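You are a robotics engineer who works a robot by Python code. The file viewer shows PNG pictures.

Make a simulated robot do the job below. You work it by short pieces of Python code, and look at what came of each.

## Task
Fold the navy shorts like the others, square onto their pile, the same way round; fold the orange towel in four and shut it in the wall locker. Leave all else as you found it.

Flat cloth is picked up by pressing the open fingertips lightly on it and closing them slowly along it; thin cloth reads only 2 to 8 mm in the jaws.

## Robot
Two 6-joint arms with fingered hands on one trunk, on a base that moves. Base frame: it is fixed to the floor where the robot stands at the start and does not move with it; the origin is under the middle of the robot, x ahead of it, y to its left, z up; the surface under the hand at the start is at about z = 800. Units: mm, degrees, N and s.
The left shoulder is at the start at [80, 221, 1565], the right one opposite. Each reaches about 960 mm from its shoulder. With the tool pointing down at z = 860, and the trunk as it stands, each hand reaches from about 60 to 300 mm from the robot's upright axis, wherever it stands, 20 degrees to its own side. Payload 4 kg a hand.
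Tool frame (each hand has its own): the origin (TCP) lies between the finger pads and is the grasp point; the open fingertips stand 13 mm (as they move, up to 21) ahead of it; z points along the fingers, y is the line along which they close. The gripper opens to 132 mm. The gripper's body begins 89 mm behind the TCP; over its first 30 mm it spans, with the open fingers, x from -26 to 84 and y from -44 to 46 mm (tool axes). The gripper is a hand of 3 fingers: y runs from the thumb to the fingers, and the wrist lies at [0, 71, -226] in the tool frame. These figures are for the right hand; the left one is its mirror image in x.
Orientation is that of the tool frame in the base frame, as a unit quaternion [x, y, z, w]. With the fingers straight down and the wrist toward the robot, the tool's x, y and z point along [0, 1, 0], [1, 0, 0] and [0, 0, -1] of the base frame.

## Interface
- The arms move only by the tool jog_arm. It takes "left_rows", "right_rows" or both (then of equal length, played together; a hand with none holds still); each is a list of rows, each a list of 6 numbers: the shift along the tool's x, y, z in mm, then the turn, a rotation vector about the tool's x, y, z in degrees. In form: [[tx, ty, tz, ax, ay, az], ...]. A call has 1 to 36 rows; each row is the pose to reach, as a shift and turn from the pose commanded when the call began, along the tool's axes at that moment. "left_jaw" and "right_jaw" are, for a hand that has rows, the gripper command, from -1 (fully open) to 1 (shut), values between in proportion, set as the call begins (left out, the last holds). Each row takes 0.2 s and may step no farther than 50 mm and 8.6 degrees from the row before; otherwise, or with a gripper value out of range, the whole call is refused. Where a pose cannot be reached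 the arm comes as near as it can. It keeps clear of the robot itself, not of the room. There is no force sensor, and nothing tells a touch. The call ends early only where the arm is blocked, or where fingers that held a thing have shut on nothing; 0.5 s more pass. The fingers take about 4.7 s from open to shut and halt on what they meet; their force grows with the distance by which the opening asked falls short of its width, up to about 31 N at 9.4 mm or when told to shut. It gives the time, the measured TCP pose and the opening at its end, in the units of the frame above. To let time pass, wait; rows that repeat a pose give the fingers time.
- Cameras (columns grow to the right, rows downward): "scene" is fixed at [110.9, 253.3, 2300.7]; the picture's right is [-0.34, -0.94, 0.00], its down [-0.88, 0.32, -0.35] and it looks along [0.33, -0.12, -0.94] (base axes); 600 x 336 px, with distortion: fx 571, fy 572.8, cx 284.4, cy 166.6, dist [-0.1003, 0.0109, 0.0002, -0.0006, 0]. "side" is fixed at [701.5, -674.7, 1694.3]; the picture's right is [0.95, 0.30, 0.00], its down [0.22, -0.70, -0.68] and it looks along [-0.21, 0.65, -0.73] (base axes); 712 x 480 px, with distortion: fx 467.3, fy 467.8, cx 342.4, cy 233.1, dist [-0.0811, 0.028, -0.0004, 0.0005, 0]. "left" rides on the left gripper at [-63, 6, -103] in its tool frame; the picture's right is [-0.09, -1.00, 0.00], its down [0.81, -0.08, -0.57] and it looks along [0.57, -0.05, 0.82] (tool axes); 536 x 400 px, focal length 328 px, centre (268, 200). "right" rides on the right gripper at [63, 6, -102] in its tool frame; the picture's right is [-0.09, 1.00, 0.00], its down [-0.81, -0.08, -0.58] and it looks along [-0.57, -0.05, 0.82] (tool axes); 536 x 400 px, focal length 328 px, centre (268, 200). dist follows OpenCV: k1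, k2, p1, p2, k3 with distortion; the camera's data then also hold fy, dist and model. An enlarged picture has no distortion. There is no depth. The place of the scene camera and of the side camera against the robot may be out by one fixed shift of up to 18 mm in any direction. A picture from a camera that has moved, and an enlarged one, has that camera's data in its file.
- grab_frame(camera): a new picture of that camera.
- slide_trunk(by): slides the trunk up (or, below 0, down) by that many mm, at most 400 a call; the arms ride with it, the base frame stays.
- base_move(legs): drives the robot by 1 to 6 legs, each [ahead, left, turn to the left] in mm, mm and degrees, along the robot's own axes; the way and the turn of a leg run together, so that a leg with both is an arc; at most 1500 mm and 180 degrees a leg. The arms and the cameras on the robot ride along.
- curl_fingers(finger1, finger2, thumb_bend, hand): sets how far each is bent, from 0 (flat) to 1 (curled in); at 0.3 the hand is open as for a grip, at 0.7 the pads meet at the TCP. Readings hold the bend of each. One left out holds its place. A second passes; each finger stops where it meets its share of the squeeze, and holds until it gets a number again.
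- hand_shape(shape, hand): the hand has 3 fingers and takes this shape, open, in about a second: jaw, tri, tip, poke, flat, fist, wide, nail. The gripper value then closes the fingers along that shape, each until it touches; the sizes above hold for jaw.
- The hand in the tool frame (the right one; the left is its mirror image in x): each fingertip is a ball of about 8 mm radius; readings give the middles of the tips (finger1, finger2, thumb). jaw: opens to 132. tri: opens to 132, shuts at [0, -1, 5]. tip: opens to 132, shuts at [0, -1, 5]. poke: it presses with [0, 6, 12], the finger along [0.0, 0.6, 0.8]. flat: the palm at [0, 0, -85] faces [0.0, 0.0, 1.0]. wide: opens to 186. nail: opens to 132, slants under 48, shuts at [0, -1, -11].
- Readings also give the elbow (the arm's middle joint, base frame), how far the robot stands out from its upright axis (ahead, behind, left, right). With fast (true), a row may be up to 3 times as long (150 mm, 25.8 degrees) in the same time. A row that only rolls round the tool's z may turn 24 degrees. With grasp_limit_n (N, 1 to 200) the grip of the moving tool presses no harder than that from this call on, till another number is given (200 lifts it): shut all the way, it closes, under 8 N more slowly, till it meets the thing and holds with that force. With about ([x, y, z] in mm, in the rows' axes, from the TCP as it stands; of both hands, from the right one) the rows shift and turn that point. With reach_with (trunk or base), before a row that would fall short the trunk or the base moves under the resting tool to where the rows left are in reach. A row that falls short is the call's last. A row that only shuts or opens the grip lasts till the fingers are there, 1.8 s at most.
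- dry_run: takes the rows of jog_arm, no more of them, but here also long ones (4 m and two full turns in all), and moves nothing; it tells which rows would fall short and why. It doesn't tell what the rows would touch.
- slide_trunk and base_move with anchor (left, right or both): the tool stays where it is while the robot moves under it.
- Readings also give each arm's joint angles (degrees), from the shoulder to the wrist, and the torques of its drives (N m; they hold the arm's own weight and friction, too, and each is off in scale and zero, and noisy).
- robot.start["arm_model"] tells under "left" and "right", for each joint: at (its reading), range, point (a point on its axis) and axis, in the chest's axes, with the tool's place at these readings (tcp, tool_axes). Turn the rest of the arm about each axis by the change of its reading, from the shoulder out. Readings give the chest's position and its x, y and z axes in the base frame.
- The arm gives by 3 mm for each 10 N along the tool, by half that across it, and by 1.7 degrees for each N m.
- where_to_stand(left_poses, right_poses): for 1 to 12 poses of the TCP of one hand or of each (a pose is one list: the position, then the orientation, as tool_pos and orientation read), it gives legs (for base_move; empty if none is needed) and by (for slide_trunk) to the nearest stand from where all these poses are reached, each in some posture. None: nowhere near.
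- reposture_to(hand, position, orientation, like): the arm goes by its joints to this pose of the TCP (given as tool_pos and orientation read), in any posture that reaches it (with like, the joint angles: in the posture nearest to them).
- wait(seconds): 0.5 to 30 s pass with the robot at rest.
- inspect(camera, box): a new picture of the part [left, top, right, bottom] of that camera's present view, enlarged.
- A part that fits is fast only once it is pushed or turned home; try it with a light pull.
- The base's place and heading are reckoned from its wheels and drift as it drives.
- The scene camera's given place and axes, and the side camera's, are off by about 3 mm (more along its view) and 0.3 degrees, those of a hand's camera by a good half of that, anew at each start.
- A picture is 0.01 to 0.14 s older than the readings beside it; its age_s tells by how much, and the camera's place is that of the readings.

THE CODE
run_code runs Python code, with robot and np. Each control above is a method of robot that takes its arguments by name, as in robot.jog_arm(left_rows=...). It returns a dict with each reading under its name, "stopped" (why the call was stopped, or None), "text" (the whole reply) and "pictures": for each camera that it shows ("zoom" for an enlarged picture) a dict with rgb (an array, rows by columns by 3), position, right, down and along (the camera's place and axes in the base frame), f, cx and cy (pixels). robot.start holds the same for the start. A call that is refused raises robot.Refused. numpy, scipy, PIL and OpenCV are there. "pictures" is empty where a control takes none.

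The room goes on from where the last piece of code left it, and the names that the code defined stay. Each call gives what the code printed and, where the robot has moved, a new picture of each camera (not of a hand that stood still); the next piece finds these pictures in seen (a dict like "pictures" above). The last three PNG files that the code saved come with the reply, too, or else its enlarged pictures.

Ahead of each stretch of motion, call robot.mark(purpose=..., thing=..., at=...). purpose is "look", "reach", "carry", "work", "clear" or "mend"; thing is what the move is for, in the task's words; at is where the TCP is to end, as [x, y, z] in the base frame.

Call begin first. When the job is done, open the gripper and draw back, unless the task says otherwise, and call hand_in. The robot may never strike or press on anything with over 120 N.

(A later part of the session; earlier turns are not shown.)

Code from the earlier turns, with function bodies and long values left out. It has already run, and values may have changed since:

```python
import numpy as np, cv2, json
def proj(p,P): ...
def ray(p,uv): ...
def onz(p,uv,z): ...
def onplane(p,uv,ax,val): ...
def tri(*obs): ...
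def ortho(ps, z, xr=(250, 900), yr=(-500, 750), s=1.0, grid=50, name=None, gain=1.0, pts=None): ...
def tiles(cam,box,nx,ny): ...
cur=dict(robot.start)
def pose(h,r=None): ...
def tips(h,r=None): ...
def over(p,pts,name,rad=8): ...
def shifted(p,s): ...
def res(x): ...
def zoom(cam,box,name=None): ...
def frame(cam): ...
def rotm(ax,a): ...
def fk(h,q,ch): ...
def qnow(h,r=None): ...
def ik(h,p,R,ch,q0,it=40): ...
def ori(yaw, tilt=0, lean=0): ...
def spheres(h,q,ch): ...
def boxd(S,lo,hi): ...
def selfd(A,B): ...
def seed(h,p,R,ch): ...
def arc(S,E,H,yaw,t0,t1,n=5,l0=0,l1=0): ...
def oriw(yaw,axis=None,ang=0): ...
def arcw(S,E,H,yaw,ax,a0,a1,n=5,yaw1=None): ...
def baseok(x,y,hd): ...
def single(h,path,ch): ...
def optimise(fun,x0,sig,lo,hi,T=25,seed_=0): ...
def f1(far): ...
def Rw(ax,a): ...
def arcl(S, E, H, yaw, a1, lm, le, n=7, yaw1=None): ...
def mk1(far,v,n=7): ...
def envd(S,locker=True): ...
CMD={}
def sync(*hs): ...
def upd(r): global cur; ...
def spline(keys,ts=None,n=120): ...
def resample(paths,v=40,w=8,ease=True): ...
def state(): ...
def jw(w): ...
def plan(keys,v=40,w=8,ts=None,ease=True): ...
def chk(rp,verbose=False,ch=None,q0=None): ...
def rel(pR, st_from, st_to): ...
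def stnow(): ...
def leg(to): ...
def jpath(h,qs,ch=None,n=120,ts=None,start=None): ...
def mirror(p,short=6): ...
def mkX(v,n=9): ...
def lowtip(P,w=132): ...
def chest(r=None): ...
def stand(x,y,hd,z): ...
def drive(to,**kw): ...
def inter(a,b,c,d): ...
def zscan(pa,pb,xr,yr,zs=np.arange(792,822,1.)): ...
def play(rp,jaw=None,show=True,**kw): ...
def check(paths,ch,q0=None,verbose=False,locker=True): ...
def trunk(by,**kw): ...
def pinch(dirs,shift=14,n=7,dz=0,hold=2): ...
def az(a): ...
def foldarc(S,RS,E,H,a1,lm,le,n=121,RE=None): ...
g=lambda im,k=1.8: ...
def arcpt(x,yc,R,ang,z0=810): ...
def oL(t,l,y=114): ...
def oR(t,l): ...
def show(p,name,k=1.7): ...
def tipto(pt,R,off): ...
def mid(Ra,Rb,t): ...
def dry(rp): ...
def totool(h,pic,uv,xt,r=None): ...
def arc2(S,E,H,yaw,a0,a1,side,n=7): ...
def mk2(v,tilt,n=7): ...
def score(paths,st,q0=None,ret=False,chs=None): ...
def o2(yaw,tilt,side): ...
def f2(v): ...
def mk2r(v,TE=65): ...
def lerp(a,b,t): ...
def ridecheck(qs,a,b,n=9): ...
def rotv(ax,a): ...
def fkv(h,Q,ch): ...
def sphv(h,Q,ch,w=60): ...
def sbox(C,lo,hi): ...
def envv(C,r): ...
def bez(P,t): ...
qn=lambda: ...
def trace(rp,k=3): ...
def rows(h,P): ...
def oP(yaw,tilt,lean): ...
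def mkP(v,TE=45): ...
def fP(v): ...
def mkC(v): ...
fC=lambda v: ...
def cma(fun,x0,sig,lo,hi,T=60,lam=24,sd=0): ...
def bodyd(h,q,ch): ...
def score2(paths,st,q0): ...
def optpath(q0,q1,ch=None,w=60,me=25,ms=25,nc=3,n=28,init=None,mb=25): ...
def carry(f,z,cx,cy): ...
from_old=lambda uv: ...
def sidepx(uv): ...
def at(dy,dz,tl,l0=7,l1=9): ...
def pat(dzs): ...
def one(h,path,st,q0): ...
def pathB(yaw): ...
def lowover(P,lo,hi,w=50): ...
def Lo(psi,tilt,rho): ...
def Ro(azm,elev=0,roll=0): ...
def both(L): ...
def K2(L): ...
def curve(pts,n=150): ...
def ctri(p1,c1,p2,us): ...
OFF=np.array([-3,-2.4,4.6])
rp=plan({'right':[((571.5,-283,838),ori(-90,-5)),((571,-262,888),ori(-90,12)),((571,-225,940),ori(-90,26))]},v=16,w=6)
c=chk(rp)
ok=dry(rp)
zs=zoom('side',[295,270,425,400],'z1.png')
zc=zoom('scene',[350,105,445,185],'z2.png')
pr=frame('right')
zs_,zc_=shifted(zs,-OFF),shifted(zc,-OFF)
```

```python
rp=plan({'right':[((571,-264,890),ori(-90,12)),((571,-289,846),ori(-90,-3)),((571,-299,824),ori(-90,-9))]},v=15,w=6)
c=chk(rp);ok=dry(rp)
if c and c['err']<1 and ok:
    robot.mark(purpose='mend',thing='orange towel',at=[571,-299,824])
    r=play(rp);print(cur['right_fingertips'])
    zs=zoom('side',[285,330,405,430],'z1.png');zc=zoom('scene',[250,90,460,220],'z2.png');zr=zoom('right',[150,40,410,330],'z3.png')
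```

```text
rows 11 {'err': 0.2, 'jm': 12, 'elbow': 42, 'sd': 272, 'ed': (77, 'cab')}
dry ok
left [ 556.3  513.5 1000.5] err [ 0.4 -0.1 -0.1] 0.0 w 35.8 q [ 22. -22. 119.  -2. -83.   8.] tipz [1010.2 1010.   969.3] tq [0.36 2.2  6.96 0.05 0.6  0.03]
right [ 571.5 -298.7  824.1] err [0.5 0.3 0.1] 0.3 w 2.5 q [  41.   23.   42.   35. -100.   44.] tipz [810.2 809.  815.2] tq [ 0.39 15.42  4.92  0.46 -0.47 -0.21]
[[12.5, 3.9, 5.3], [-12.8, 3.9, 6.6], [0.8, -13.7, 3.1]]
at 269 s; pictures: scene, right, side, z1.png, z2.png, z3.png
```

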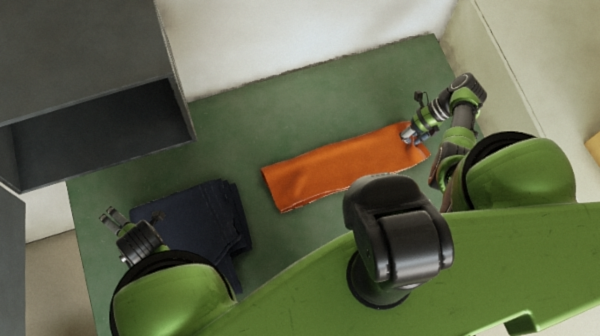

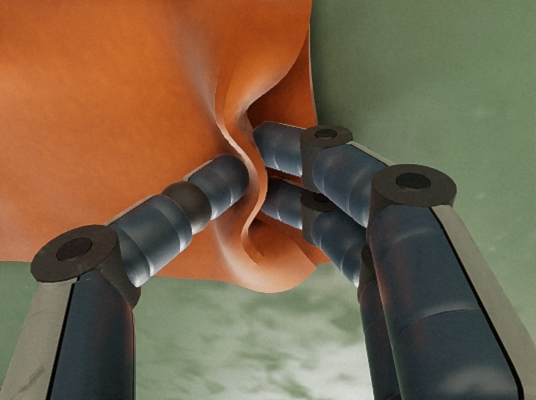

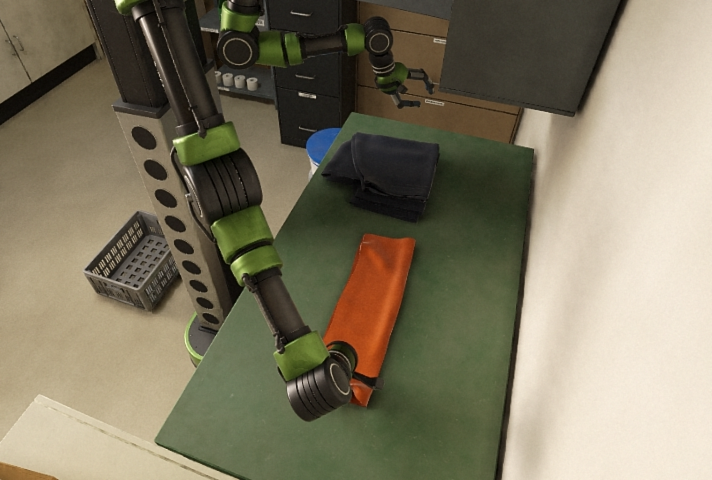

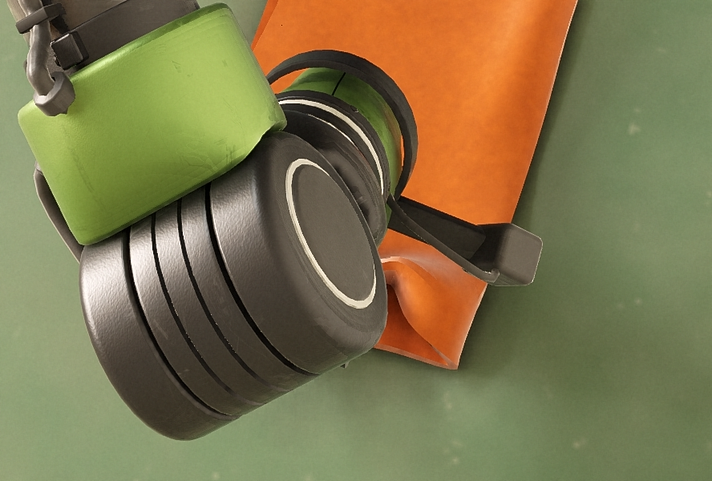

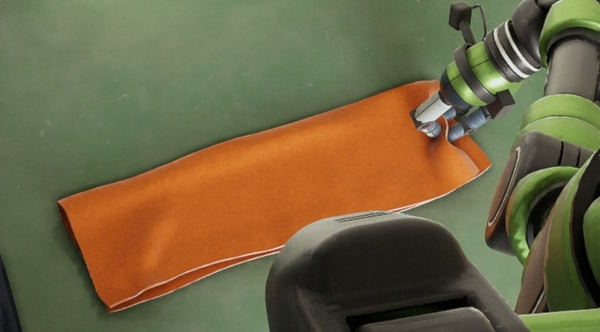

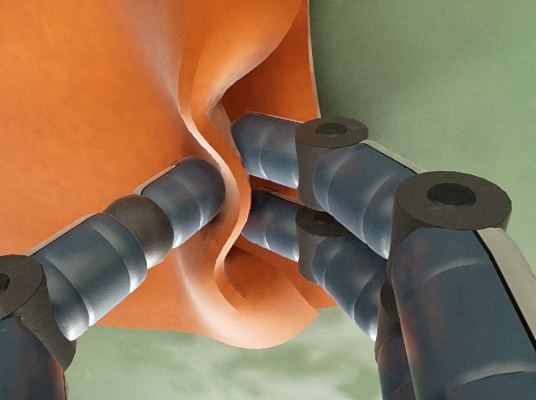

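```python
pr=frame('right')
for u in [(309,30),(311,80),(315,115),(330,262)]:print(u,onz(pr,u,805).round(1))
print(tips('right'))
ortho([pr],805,(480,650),(-350,-220),s=4,grid=20,name='o.png',pts=[(583,-311),(559,-311),(571,-247)])
```

```text
(309, 30) [ 617.4 -313.3  805. ]
(311, 80) [ 601.5 -313.7  805. ]
(315, 115) [ 588.7 -315.   805. ]
(330, 262) [ 510.9 -322.1  805. ]
[[ 583.99131184 -301.66288538  818.20606763]
 [ 558.68612278 -301.56702791  817.01517808]
 [ 572.23635482 -284.6794467   823.19343129]]
at 269 s; pictures: o.png
```

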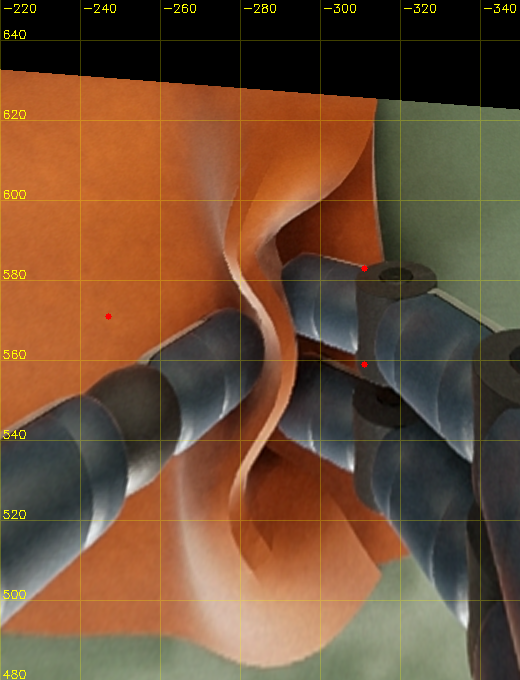

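```python
p,R=CMD['right']
robot.mark(purpose='mend',thing='orange towel',at=[571,-276,815])
r=play({'right':[(p+[0,1,0],R)]*3},jaw={'right':jw(12)},show=False);print(cur['right_gripper_width'],tips('right').round(1))
if cur['right_gripper_width']<9: r=robot.wait(seconds=0.8);upd(r);print(cur['right_gripper_width'])
rows_=[(np.array([571,-298+22*t,824.]),ori(-90,-9+7*t)) for t in np.array([.08,.24,.4,.56,.72,.88,1])]+[(np.array([571,-276,z]),ori(-90,-2)) for z in (821,817.5,815)]
if dry({'right':rows_}):
    r=play({'right':rows_},jaw={'right':jw(46)});print(tips('right').round(1))
    zr=zoom('right',[130,40,410,330],'z3.png');zc=zoom('scene',[370,100,450,175],'z2.png')
```

```text
13.9 [[ 584.4 -311.5  817.1]
 [ 560.5 -312.   816.7]
 [ 572.4 -281.   823.1]]
dry ok
left [ 556.1  514.2 1000.3] err [ 0.2  0.6 -0.3] 0.0 w 35.8 q [ 22. -22. 119.  -2. -83.   8.] tipz [1010.  1009.8  969.1] tq [-0.4   2.36  7.21 -0.03  0.67  0.15]
right [ 571.9 -275.4  817.8] err [0.9 0.6 2.8] 0.4 w 46.8 q [ 36.  16.  54.  33. -97.  50.] tipz [804.1 804.1 807.2] tq [ 0.6  12.42  4.1   0.16  0.27 -0.37]
[[ 584.2 -307.1  812.1]
 [ 560.  -304.8  812.1]
 [ 572.2 -243.6  815.2]]
at 273 s; pictures: scene, right, side, z3.png, z2.png
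```

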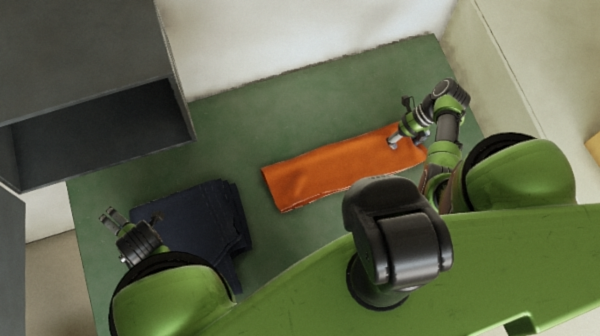

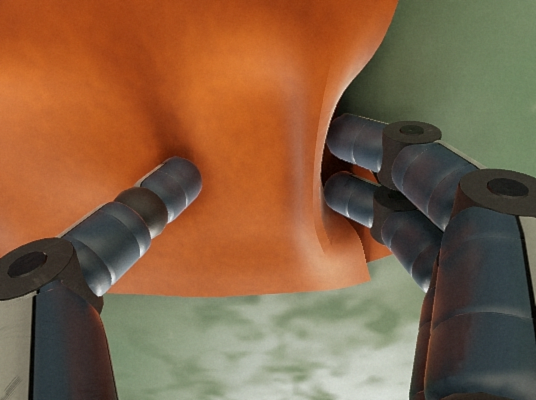

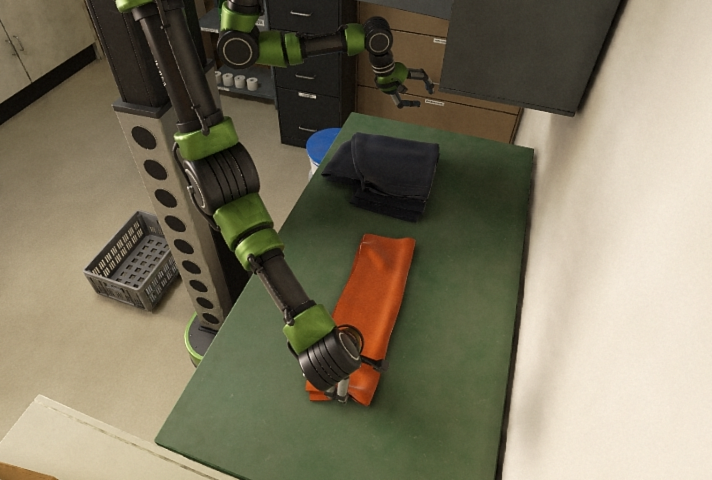

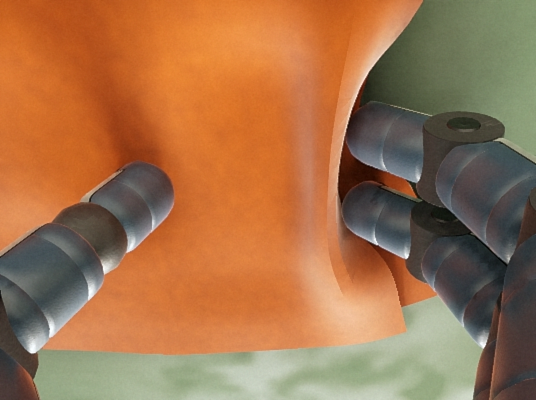

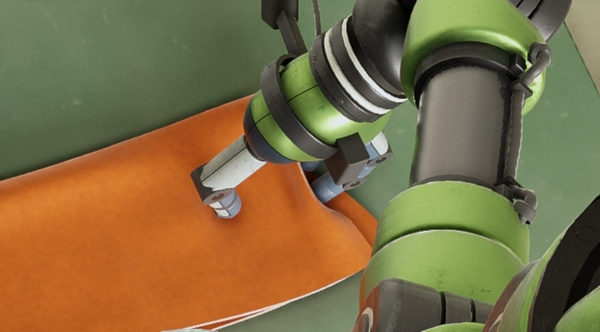

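```python
p=CMD['right'][0]
rows_=[(p+np.array([0,19*min(1,(i+1)/8),-0.7*min(1,(i+1)/4)]),ori(-90,-2-5*min(1,(i+1)/8))) for i in range(11)]
rp={'right':rows_}
if dry(rp):
    robot.mark(purpose='mend',thing='orange towel',at=[571,-257,814.3])
    r=play(rp,jaw={'right':1});print(cur['right_fingertips'])
    zr=zoom('right',[150,40,410,330],'z3.png');zc=zoom('scene',[360,100,450,175],'z2.png');zs=zoom('side',[285,330,405,430],'z1.png')
```

```text
dry ok
left [ 556.3  514.3 1000.2] err [ 0.4  0.7 -0.4] 0.0 w 35.8 q [ 22. -22. 119.  -2. -83.   8.] tipz [1009.9 1009.7  969. ] tq [0.37 2.4  6.81 0.   0.71 0.  ]
right [ 572.5 -256.6  816.8] err [1.5 0.4 2.5] 0.3 w 11.0 q [ 36.  17.  51.  36. -98.  49.] tipz [803.8 804.3 807.6] tq [ 0.9  11.79  3.11 -0.06  0.   -0.25]
[[12.5, 6.0, 4.3], [-11.2, 9.4, 3.4], [0.3, -14.5, 2.9]]
at 275 s; pictures: scene, right, side, z3.png, z2.png, z1.png
```

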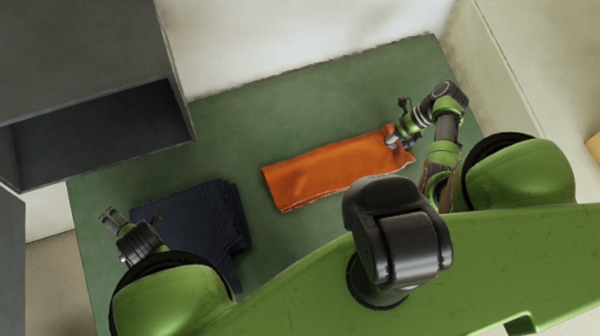

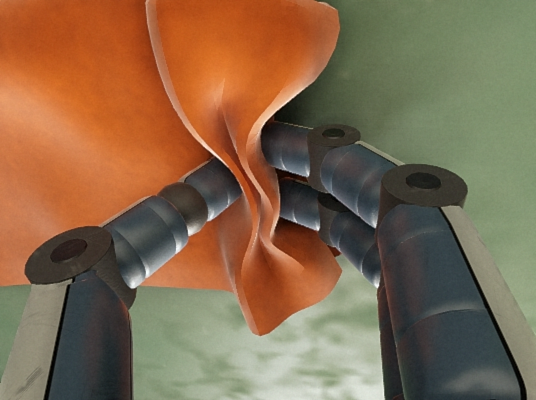

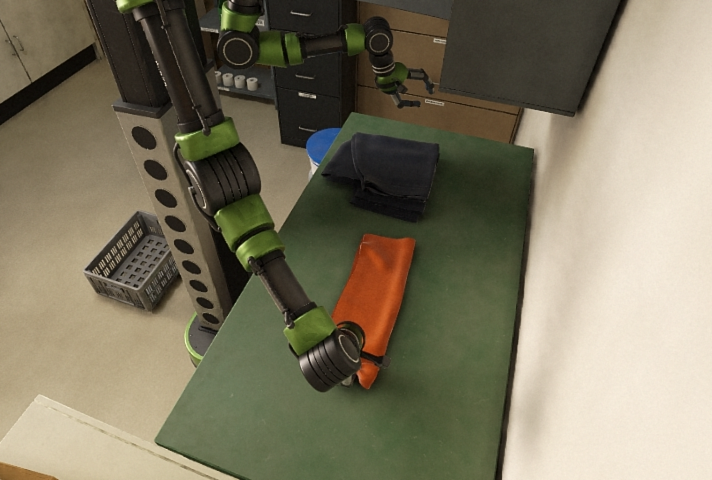

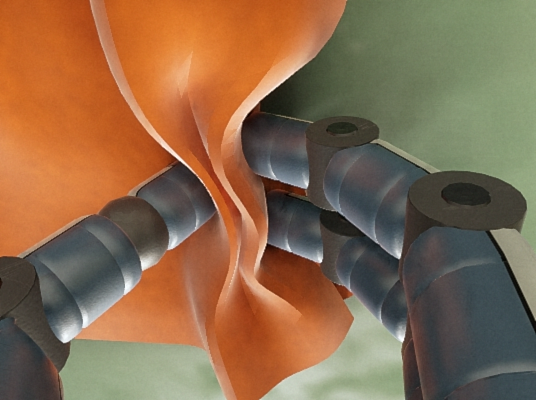

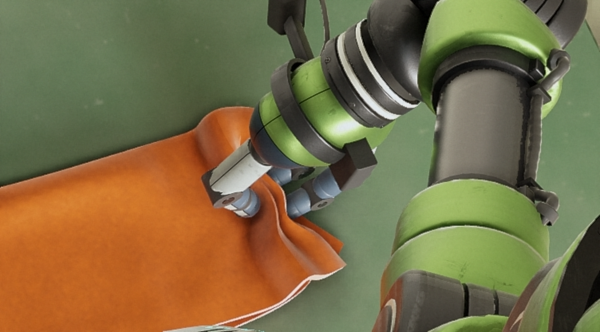

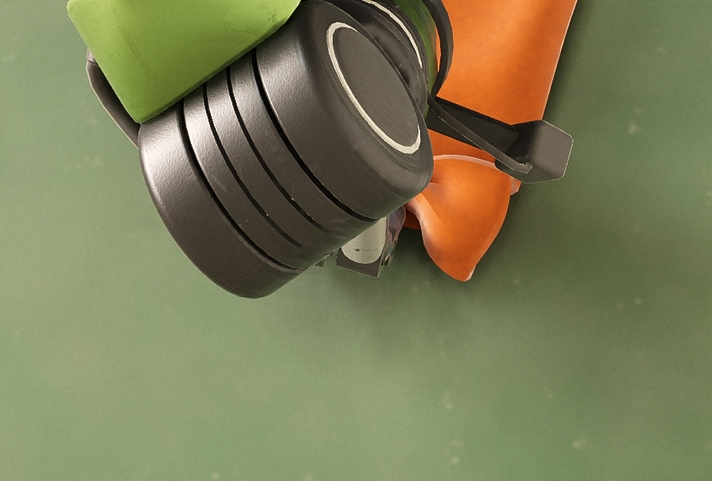

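```python
rp=plan({'right':[((571.5,-253,838),ori(-90,-2)),((571,-237,880),ori(-90,12)),((571,-203,922),ori(-90,25))]},v=15,w=6)
c=chk(rp);ok=dry(rp)
if c and c['err']<1 and ok:
    robot.mark(purpose='work',thing='orange towel',at=[571,-203,922])
    r=play(rp);print(cur['right_fingertips'])
    zs=zoom('side',[295,260,425,390],'z1.png');zc=zoom('scene',[250,90,460,220],'z2.png')
```

```text
rows 10 {'err': 0.1, 'jm': 15, 'elbow': 55, 'sd': 267, 'ed': (93, 'table')}
dry ok
left [ 556.5  514.1 1000.2] err [ 0.6  0.5 -0.4] 0.0 w 35.8 q [ 22. -22. 119.  -2. -83.   8.] tipz [1009.9 1009.7  969. ] tq [ 0.33  2.2   7.47 -0.07  0.68  0.05]
right [ 571.8 -201.7  922.1] err [0.8 1.3 0.1] 0.2 w 10.8 q [ 13.  -2.  96.  15. -97.  79.] tipz [912.2 914.2 907.6] tq [ 0.4   9.55  5.93 -0.05 -0.07 -0.23]
[[11.9, 7.4, 5.6], [-12.3, 10.1, 4.6], [-0.1, -13.2, 1.0]]
at 278 s; pictures: scene, right, side, z1.png, z2.png
```

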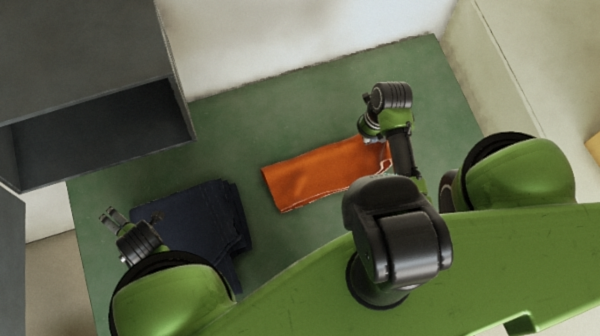

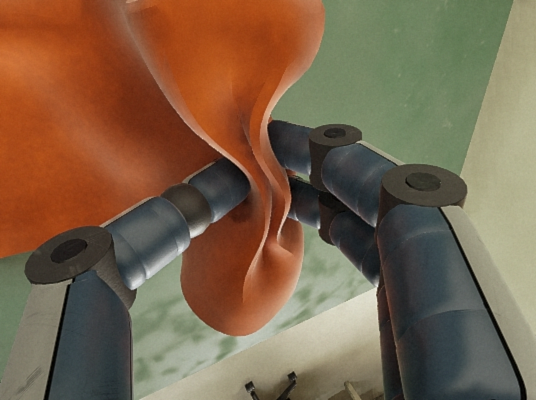

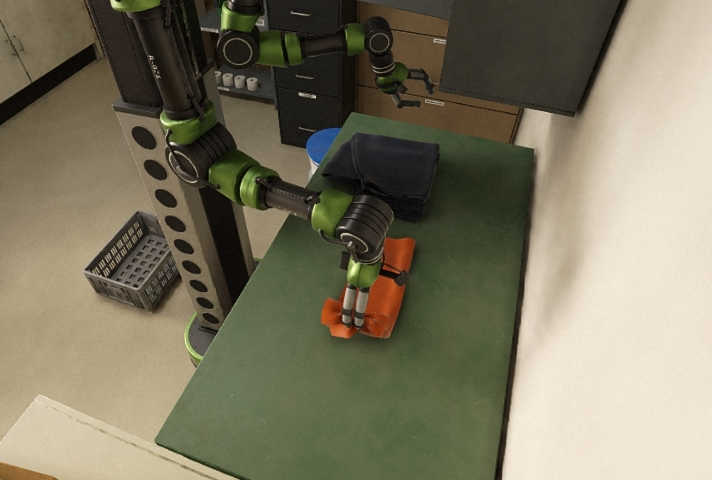

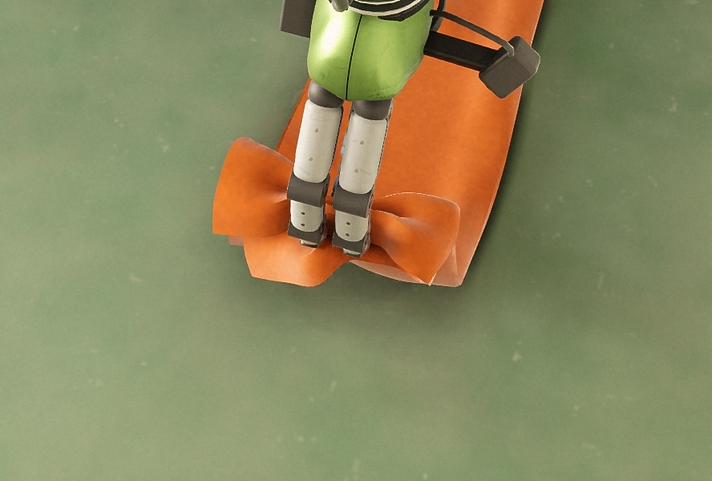

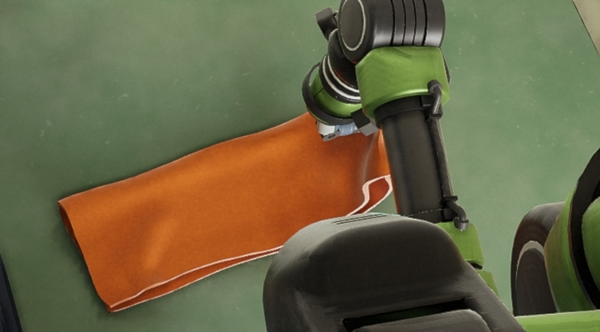

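```python
rp=plan({'right':[((571,-150,946),ori(-90,33)),((571,-90,954),ori(-90,38)),((571,-30,934),ori(-90,42)),((571,20,895),ori(-90,44)),((571,56,848),ori(-90,45))]},v=19,w=6)
c=chk(rp);ok=dry(rp)
if c and c['err']<1 and c['ed'][0]>25 and c['sd']>40 and ok:
    robot.mark(purpose='work',thing='orange towel',at=[571,56,848])
    r=play(rp);print(cur['right_fingertips'])
    zs=zoom('side',[320,205,440,335],'z1.png');zc=zoom('scene',[245,125,375,225],'z2.png')
```

```text
rows 18 {'err': 0.2, 'jm': 17, 'elbow': 61, 'sd': 172, 'ed': (82, 'locker')}
dry ok
left [ 556.1  514.8 1000.1] err [ 0.2  1.2 -0.5] 0.0 w 35.8 q [ 22. -22. 119.  -2. -83.   8.] tipz [1009.8 1009.6  968.9] tq [-0.79  1.94  7.64 -0.04  0.61  0.01]
right [572.   57.7 847.8] err [ 1.   1.7 -0.2] 0.3 w 10.1 q [-35.  14.  60.  -4. -77. 126.] tipz [842.2 843.8 831. ] tq [ 1.21 13.45  5.6  -0.14 -0.13 -0.32]
[[11.9, 9.1, 5.7], [-11.6, 11.1, 5.5], [0.2, -11.8, 0.7]]
at 283 s; pictures: scene, right, side, z1.png, z2.png
```

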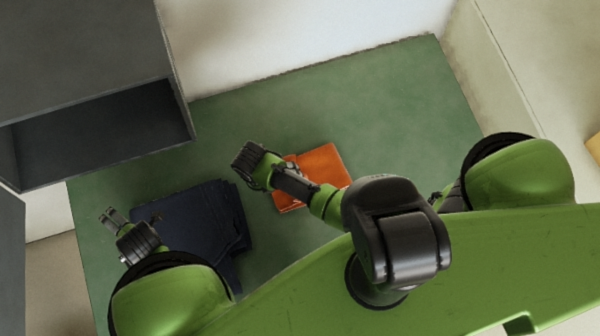

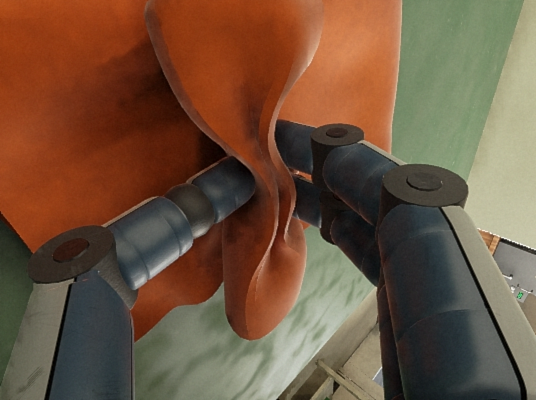

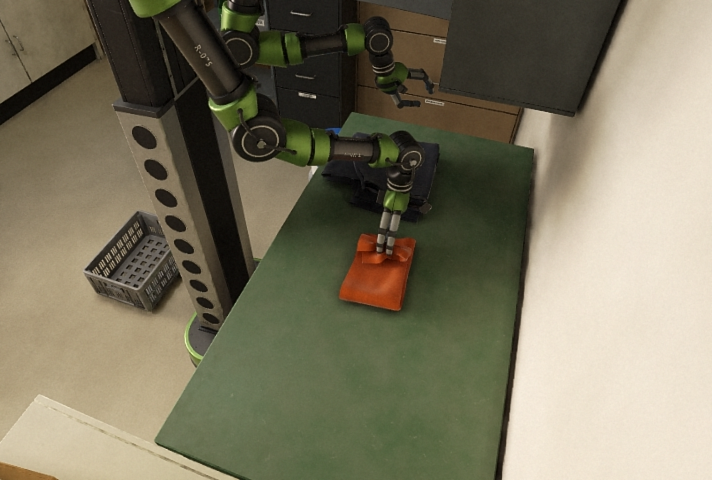

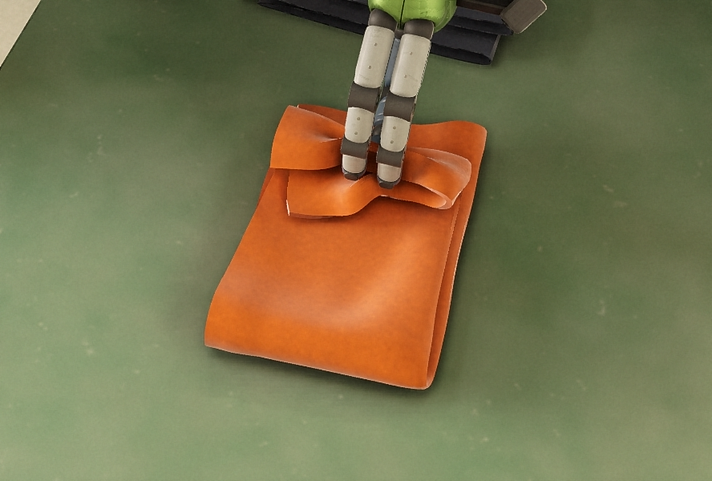

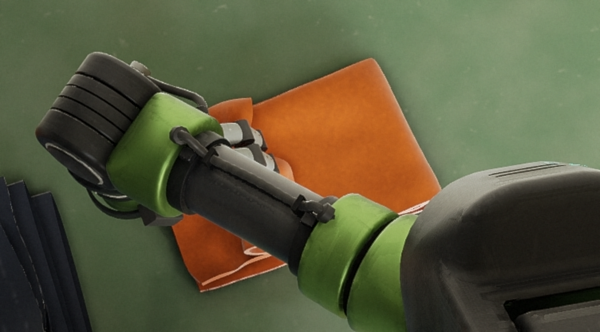

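```python
zs_,zc_=shifted(zs,-OFF),shifted(zc,-OFF)
ortho([zc_],815,(460,680),(-130,170),s=3,grid=20,name='o.png')
print('fold far',tri((zs_,(429,387)),(zc_,(373,59))))
for n,u,z in [('fold near',(205,345),812),('fold far',(429,388),812),('left far',(486,126),812),('left near',(298,105),810)]:print(n,onz(zs_,u,z).round())
print('C',onz(zc_,(200,291),805).round())
zs2=zoom('side',[345,225,425,280],'z1.png')
```

```text
fold far (array([642.6, -80.8, 815.5]), [0.4, 0.4])
fold near [504. -90. 812.]
fold far [643. -79. 812.]
left far [633. 143. 812.]
left near [503. 124. 810.]
C [503. 124. 805.]
at 283 s; pictures: o.png, z1.png
```

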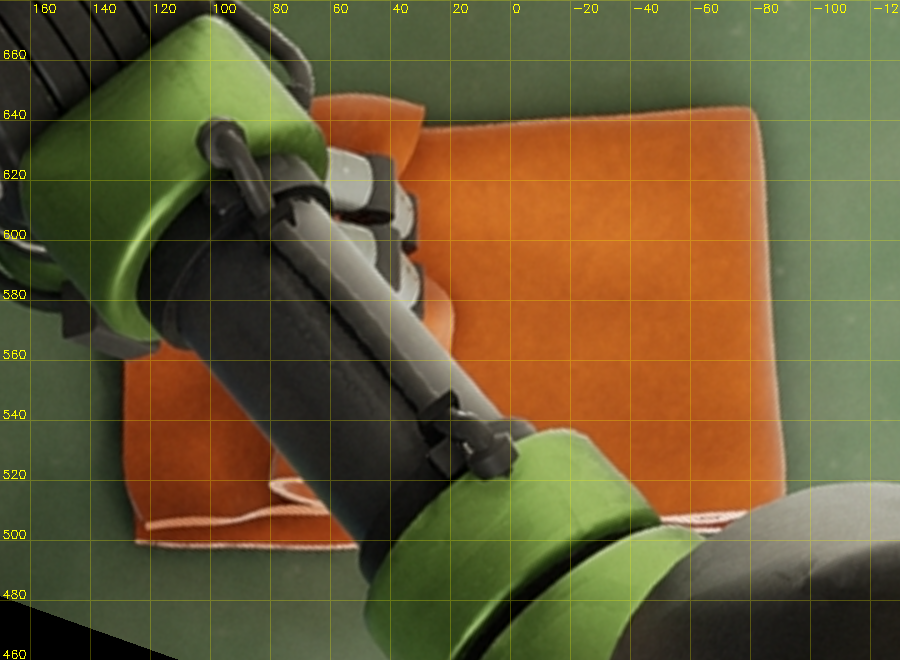

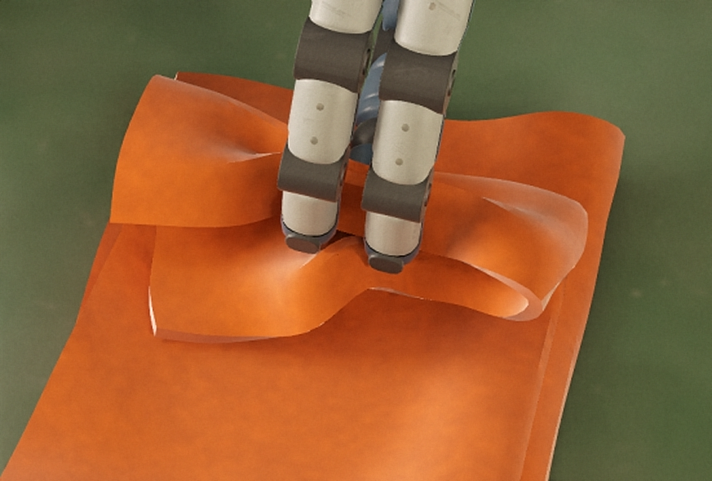

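```python
p,R=CMD['right']
robot.mark(purpose='clear',thing='orange towel',at=[571,56,852])
r=play({'right':[(p+[0,0,dz],R) for dz in (0,0,1,2,3,4,4,4)]},jaw={'right':jw(46)});print(tips('right').round())
zs2=zoom('side',[335,205,435,290],'z1.png')
```

```text
left [ 556.3  514.9 1000. ] err [ 0.4  1.3 -0.6] 0.0 w 35.8 q [ 22. -22. 119.  -2. -83.   8.] tipz [1009.7 1009.5  968.8] tq [1.08 2.58 7.63 0.03 0.54 0.  ]
right [571.9  57.1 851.3] err [ 0.9  1.1 -0.7] 0.2 w 46.6 q [-35.  13.  62.  -4. -78. 126.] tipz [862.  862.2 817.7] tq [ 1.19 13.    5.42 -0.25 -0.03 -0.3 ]
[[584.  32. 870.]
 [560.  32. 870.]
 [571.  76. 826.]]
at 286 s; pictures: scene, right, side, z1.png
```

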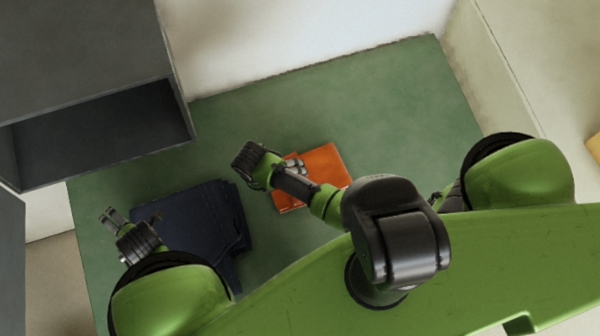

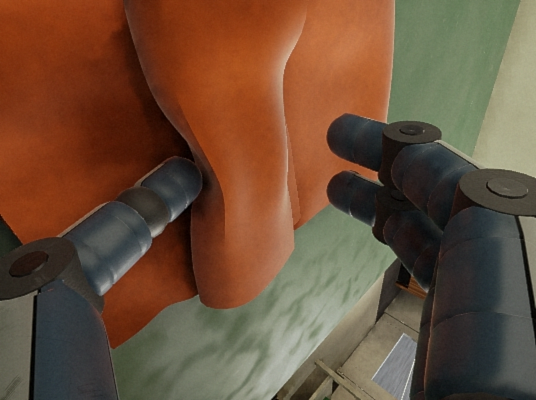

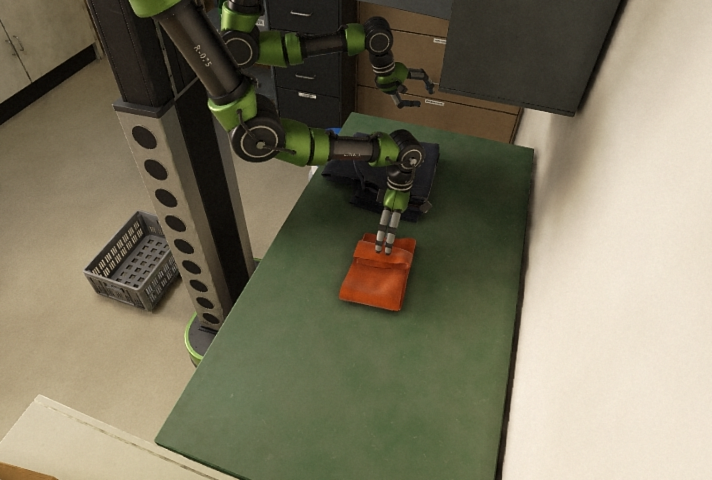

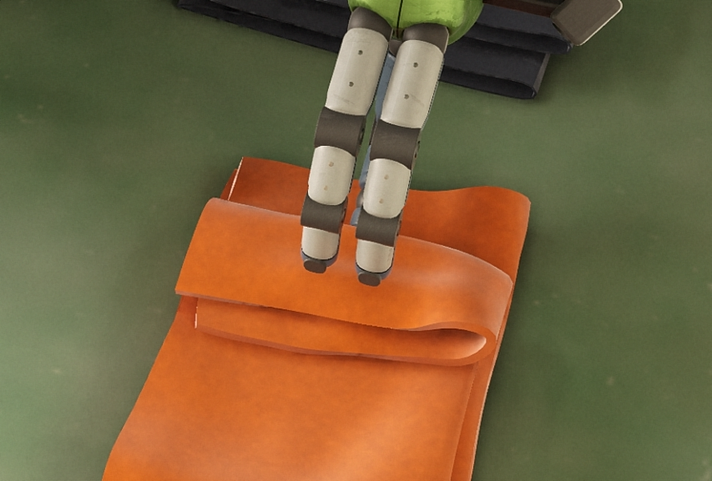

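```python
RH=ori(-90,-28)
rp=plan({'right':[((571,67,860),ori(-90,42)),((571,56,890),ori(-90,20)),((571,22,888),ori(-90,-10)),((571,2,872),RH)]},v=16,w=8)
c=chk(rp,False);ok=dry(rp)
print(c['Q'][-1]['right'].round())
for p,R in rp['right']:print((p+R.apply([0,31,5])).round(),(p+R.apply([0,-32,4])).round())
if c and c['err']<1 and c['ed'][0]>25 and c['sd']>40 and ok:
    robot.mark(purpose='mend',thing='orange towel',at=[571,2,872])
    r=play(rp);print(tips('right').round())
    zs=zoom('side',[325,215,435,320],'z1.png');zc=zoom('scene',[245,125,375,225],'z2.png')
```

```text
rows 12 {'err': 0.1, 'jm': 20, 'elbow': 62, 'sd': 167, 'ed': (77, 'locker')}
dry ok
[ 12.   2.  72.  66. -95.  70.]
[571.  37. 872.] [571.  83. 828.]
[571.  39. 881.] [571.  89. 842.]
[571.  34. 891.] [571.  88. 859.]
[571.  28. 897.] [571.  86. 871.]
[571.  23. 894.] [571.  84. 877.]
[571.  16. 890.] [571.  78. 880.]
[571.   7. 886.] [571.  70. 884.]
[571.  -2. 881.] [571.  61. 887.]
[571.  -9. 876.] [571.  52. 890.]
[571. -17. 868.] [571.  43. 890.]
[571. -22. 858.] [571.  35. 885.]
[571. -23. 853.] [571.  32. 883.]
left [ 556.   514.4 1000.3] err [ 0.1  0.8 -0.3] 0.0 w 35.8 q [ 22. -22. 119.  -2. -83.   8.] tipz [1010.  1009.8  969.1] tq [-0.41  2.92  7.24 -0.01  0.59 -0.03]
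right [572.1   2.  872.5] err [1.1 0.  0.5] 0.3 w 46.6 q [ 12.   2.  72.  66. -94.  70.] tipz [845.8 845.6 875.4] tq [ 1.08 10.    5.25  0.79 -0.32 -0.26]
[[584. -23. 854.]
 [560. -23. 854.]
 [572.  32. 883.]]
at 289 s; pictures: scene, right, side, z1.png, z2.png
```

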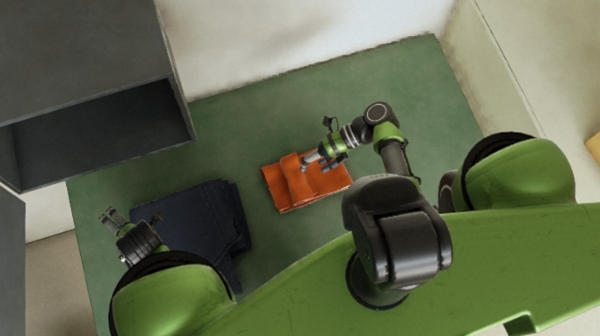

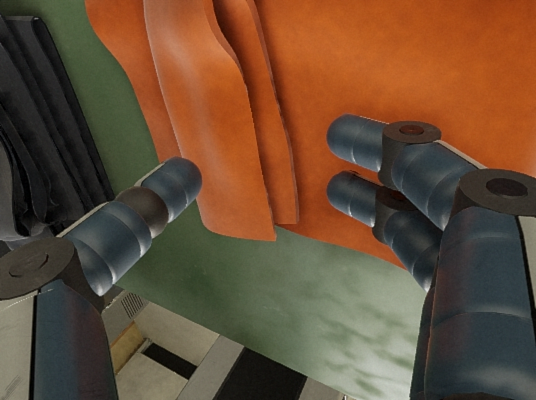

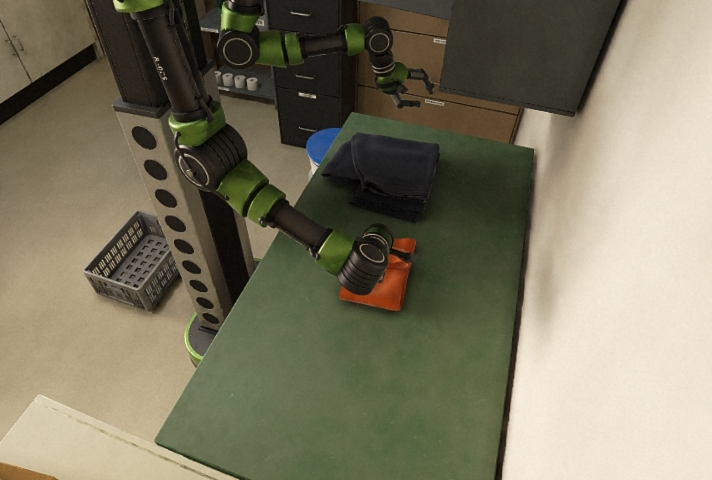

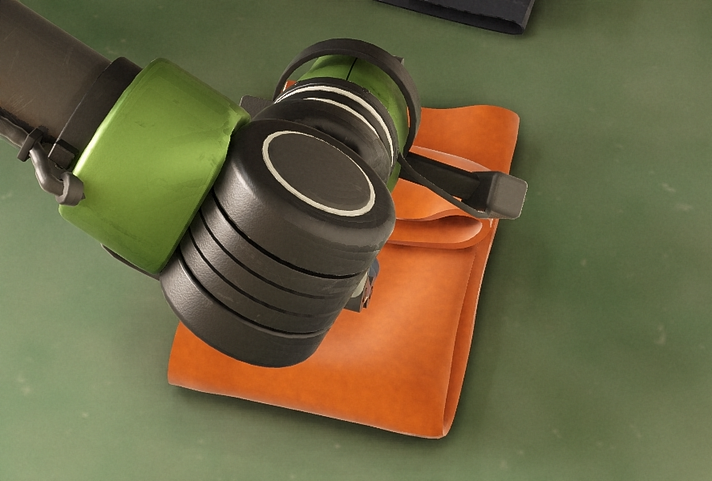

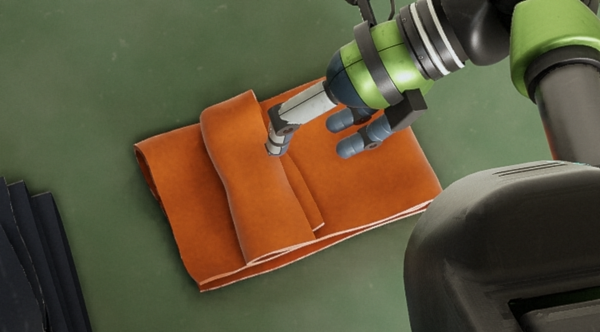

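```python
pr=frame('right');zc_=shifted(zc,-OFF);zo=shifted(zs2,-OFF)
print('D',tri((pr,(297,222)),(zo,(196,326)),(zc_,(324,224))))
print('A',tri((pr,(275,240)),(zo,(176,292)),(zc_,(316,239))))
print('lower edge');
for b in ctri(zo,[(196,326),(250,340),(300,349),(350,354),(400,357),(450,362)],pr,[(291,170),(284,130),(275,90),(266,50),(256,15)]):print(b)
print('upper edge')
for b in ctri(zo,[(176,292),(250,303),(300,308),(350,321),(400,329),(440,326),(480,325)],pr,[(266,190),(257,150),(250,110),(241,70),(222,40)]):print(b)
zr=zoom('right',[150,0,410,260],'z3.png')
```

```text
D (array([515.5,  12.3, 827.4]), [1.0, 1.0, 0.4])
A (array([503.6,  23.7, 833.9]), [1.7, 2.0, 0.7])
lower edge
(array([540.2,  22.4, 813. ]), [0.0, 0.0])
(array([564.7,  24.8, 813.4]), [0.0, 0.0])
(array([586.9,  26.5, 816.7]), [0.0, 0.0])
(array([606.1,  26.9, 821.2]), [0.0, 0.0])
(array([619.7,  32.3, 817.7]), [0.0, 0.0])
upper edge
(array([523.5,  39.8, 814.7]), [0.0, 0.0])
(array([556.1,  36.8, 824. ]), [0.1, 0.1])
(array([574.4,  44.3, 814.3]), [0.1, 0.1])
(array([595.1,  46.6, 814.1]), [0.0, 0.0])
(array([600.6,  90.8, 765.7]), [0.0, 0.0])
at 289 s; pictures: z3.png
```

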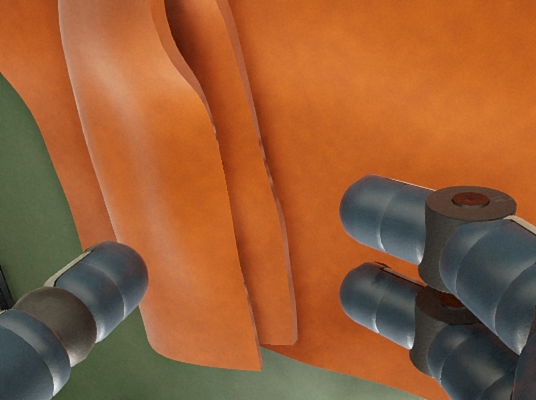

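```python
zc2=zoom('scene',[275,145,330,190],'z2.png');zc2_=shifted(zc2,-OFF)
for u in [(196,326),(250,340),(300,349),(350,354),(400,357),(450,362)]:
    P=[onz(zo,u,z) for z in (815,825,835)]
    print(np.round(P).tolist(),[proj(zc2_,p).round().tolist() for p in P])
over(zc2_,[onz(zo,u,z) for u in [(196,326),(250,340),(300,349),(350,354),(400,357),(450,362)] for z in (818,828)],'z2.png',2)
over(zr,[onz(zo,u,z) for u in [(196,326),(250,340),(300,349),(350,354),(400,357),(450,362)] for z in (818,828)],'z3.png',2)
```

```text
[[513.0, 21.0, 815.0], [515.0, 13.0, 825.0], [517.0, 5.0, 835.0]] [[389.0, 377.0], [408.0, 357.0], [428.0, 336.0]]
[[537.0, 21.0, 815.0], [539.0, 13.0, 825.0], [540.0, 5.0, 835.0]] [[367.0, 318.0], [386.0, 298.0], [406.0, 278.0]]
[[558.0, 22.0, 815.0], [560.0, 14.0, 825.0], [562.0, 6.0, 835.0]] [[342.0, 267.0], [362.0, 247.0], [382.0, 228.0]]
[[579.0, 26.0, 815.0], [581.0, 18.0, 825.0], [582.0, 10.0, 835.0]] [[312.0, 220.0], [332.0, 201.0], [352.0, 182.0]]
[[600.0, 31.0, 815.0], [601.0, 23.0, 825.0], [602.0, 15.0, 835.0]] [[281.0, 175.0], [301.0, 156.0], [321.0, 137.0]]
[[621.0, 35.0, 815.0], [622.0, 27.0, 825.0], [623.0, 19.0, 835.0]] [[252.0, 129.0], [272.0, 111.0], [293.0, 92.0]]
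[513.2  18.6 818. ] [394.7 371.1]
[515.3  10.7 828. ] [414.4 350.7]
[537.3  18.2 818. ] [372.6 311.8]
[539.1  10.3 828. ] [392.3 291.9]
[558.8  19.9 818. ] [347.7 261.1]
[560.4  12.  828. ] [367.5 241.6]
[579.7  23.7 818. ] [318.4 214.2]
[581.1  15.7 828. ] [338.3 195.1]
[600.3  28.6 818. ] [287.  169.3]
[601.4  20.5 828. ] [307.1 150.5]
[621.1  32.3 818. ] [258.4 123.4]
[622.   24.3 828. ] [278.5 105. ]
[513.2  18.6 818. ] [292.  328.5]
[515.3  10.7 828. ] [300.2 344. ]
[537.3  18.2 818. ] [289.9 276.8]
[539.1  10.3 828. ] [298.7 290.8]
[558.8  19.9 818. ] [282.2 222.7]
[560.4  12.  828. ] [291.2 234.6]
[579.7  23.7 818. ] [267.8 162.4]
[581.1  15.7 828. ] [276.5 171.4]
[600.3  28.6 818. ] [248.6  95.1]
[601.4  20.5 828. ] [256.5 100.3]
[621.1  32.3 818. ] [229.8  17.8]
[622.   24.3 828. ] [237.1  17.9]
at 289 s; pictures: z2.png, z3.png
```

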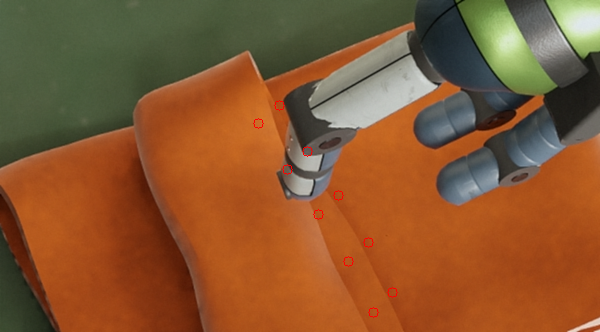

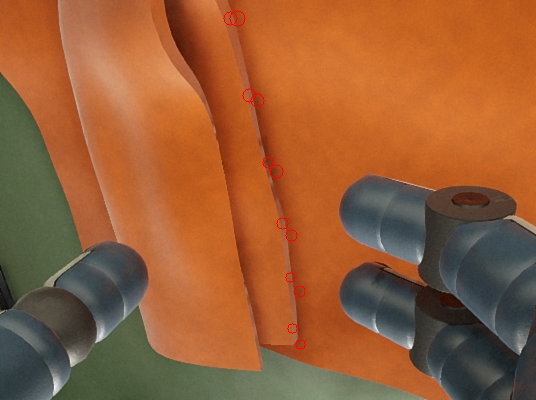

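```python
off=-RH.apply([0,31,5]);print(off)
F=[(-8,838),(2,826),(10,824.5),(19,826),(28,841),(41,859),(63,869),(88,863),(106,847),(116,834),(126,832)]
rp=plan({'right':[(np.array([570,y,z])+off,RH) for y,z in F]},v=9,w=8)
c=chk(rp,False);ok=dry(rp)
if c and c['err']<1 and c['ed'][0]>25 and c['sd']>40 and ok:
    robot.mark(purpose='mend',thing='orange towel',at=[570,151,851])
    r=play(rp);print(tips('right').round())
    zs=zoom('side',[325,205,445,320],'z1.png');zc=zoom('scene',[235,125,365,225],'z2.png')
```

```text
[-5.55644809e-15  2.50240176e+01  1.89683564e+01]
rows 24 {'err': 0.2, 'jm': 21, 'elbow': 65, 'sd': 262, 'ed': (102, 'table')}
dry ok
left [ 556.2  514.6 1000.1] err [ 0.3  1.  -0.5] 0.0 w 35.8 q [ 22. -22. 119.  -2. -83.   8.] tipz [1009.8 1009.6  968.9] tq [ 0.42  2.76  8.02 -0.02  0.71  0.01]
right [570.8 151.7 850.4] err [ 0.8  0.7 -0.6] 0.2 w 45.7 q [-11.   3.  66.  73. -72.  74.] tipz [823.7 823.3 853.3] tq [ 1.19 10.71  5.19  0.77 -0.15 -0.33]
[[583. 126. 832.]
 [559. 127. 831.]
 [570. 182. 861.]]
at 294 s; pictures: scene, right, side, z1.png, z2.png
```

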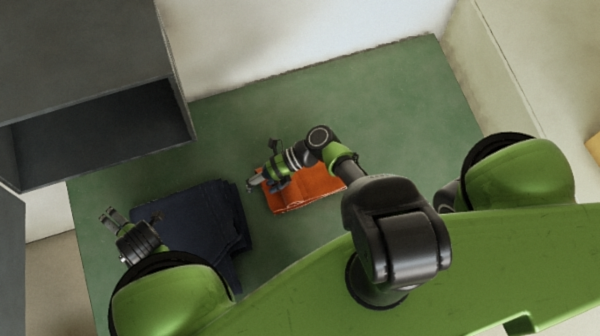

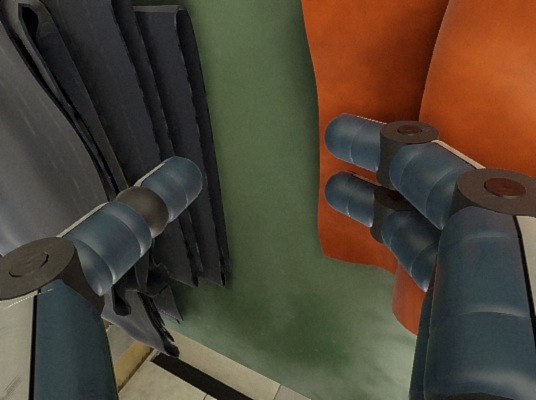

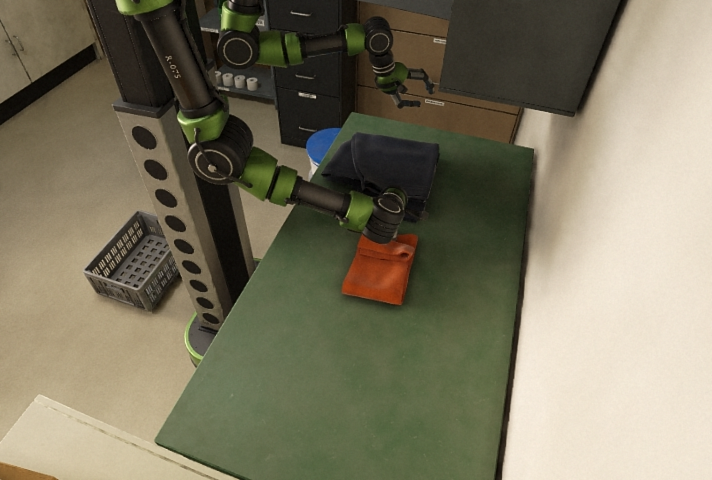

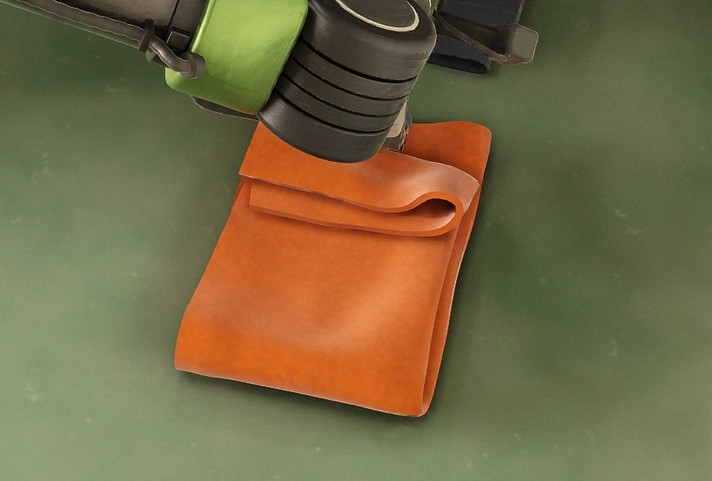

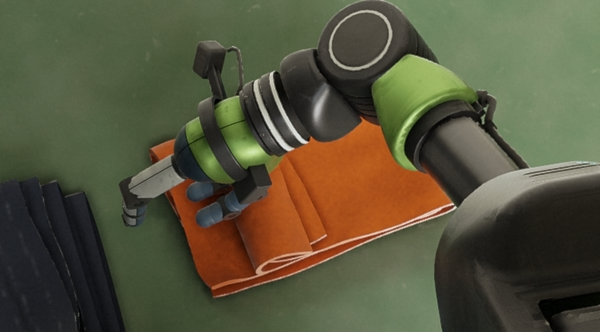

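```python
zs=zoom('side',[345,235,425,285],'z1.png');zs_=shifted(zs,-OFF)
zc=zoom('scene',[280,160,345,215],'z2.png');zc_=shifted(zc,-OFF)
```

```text
at 294 s; pictures: z1.png, z2.png
```

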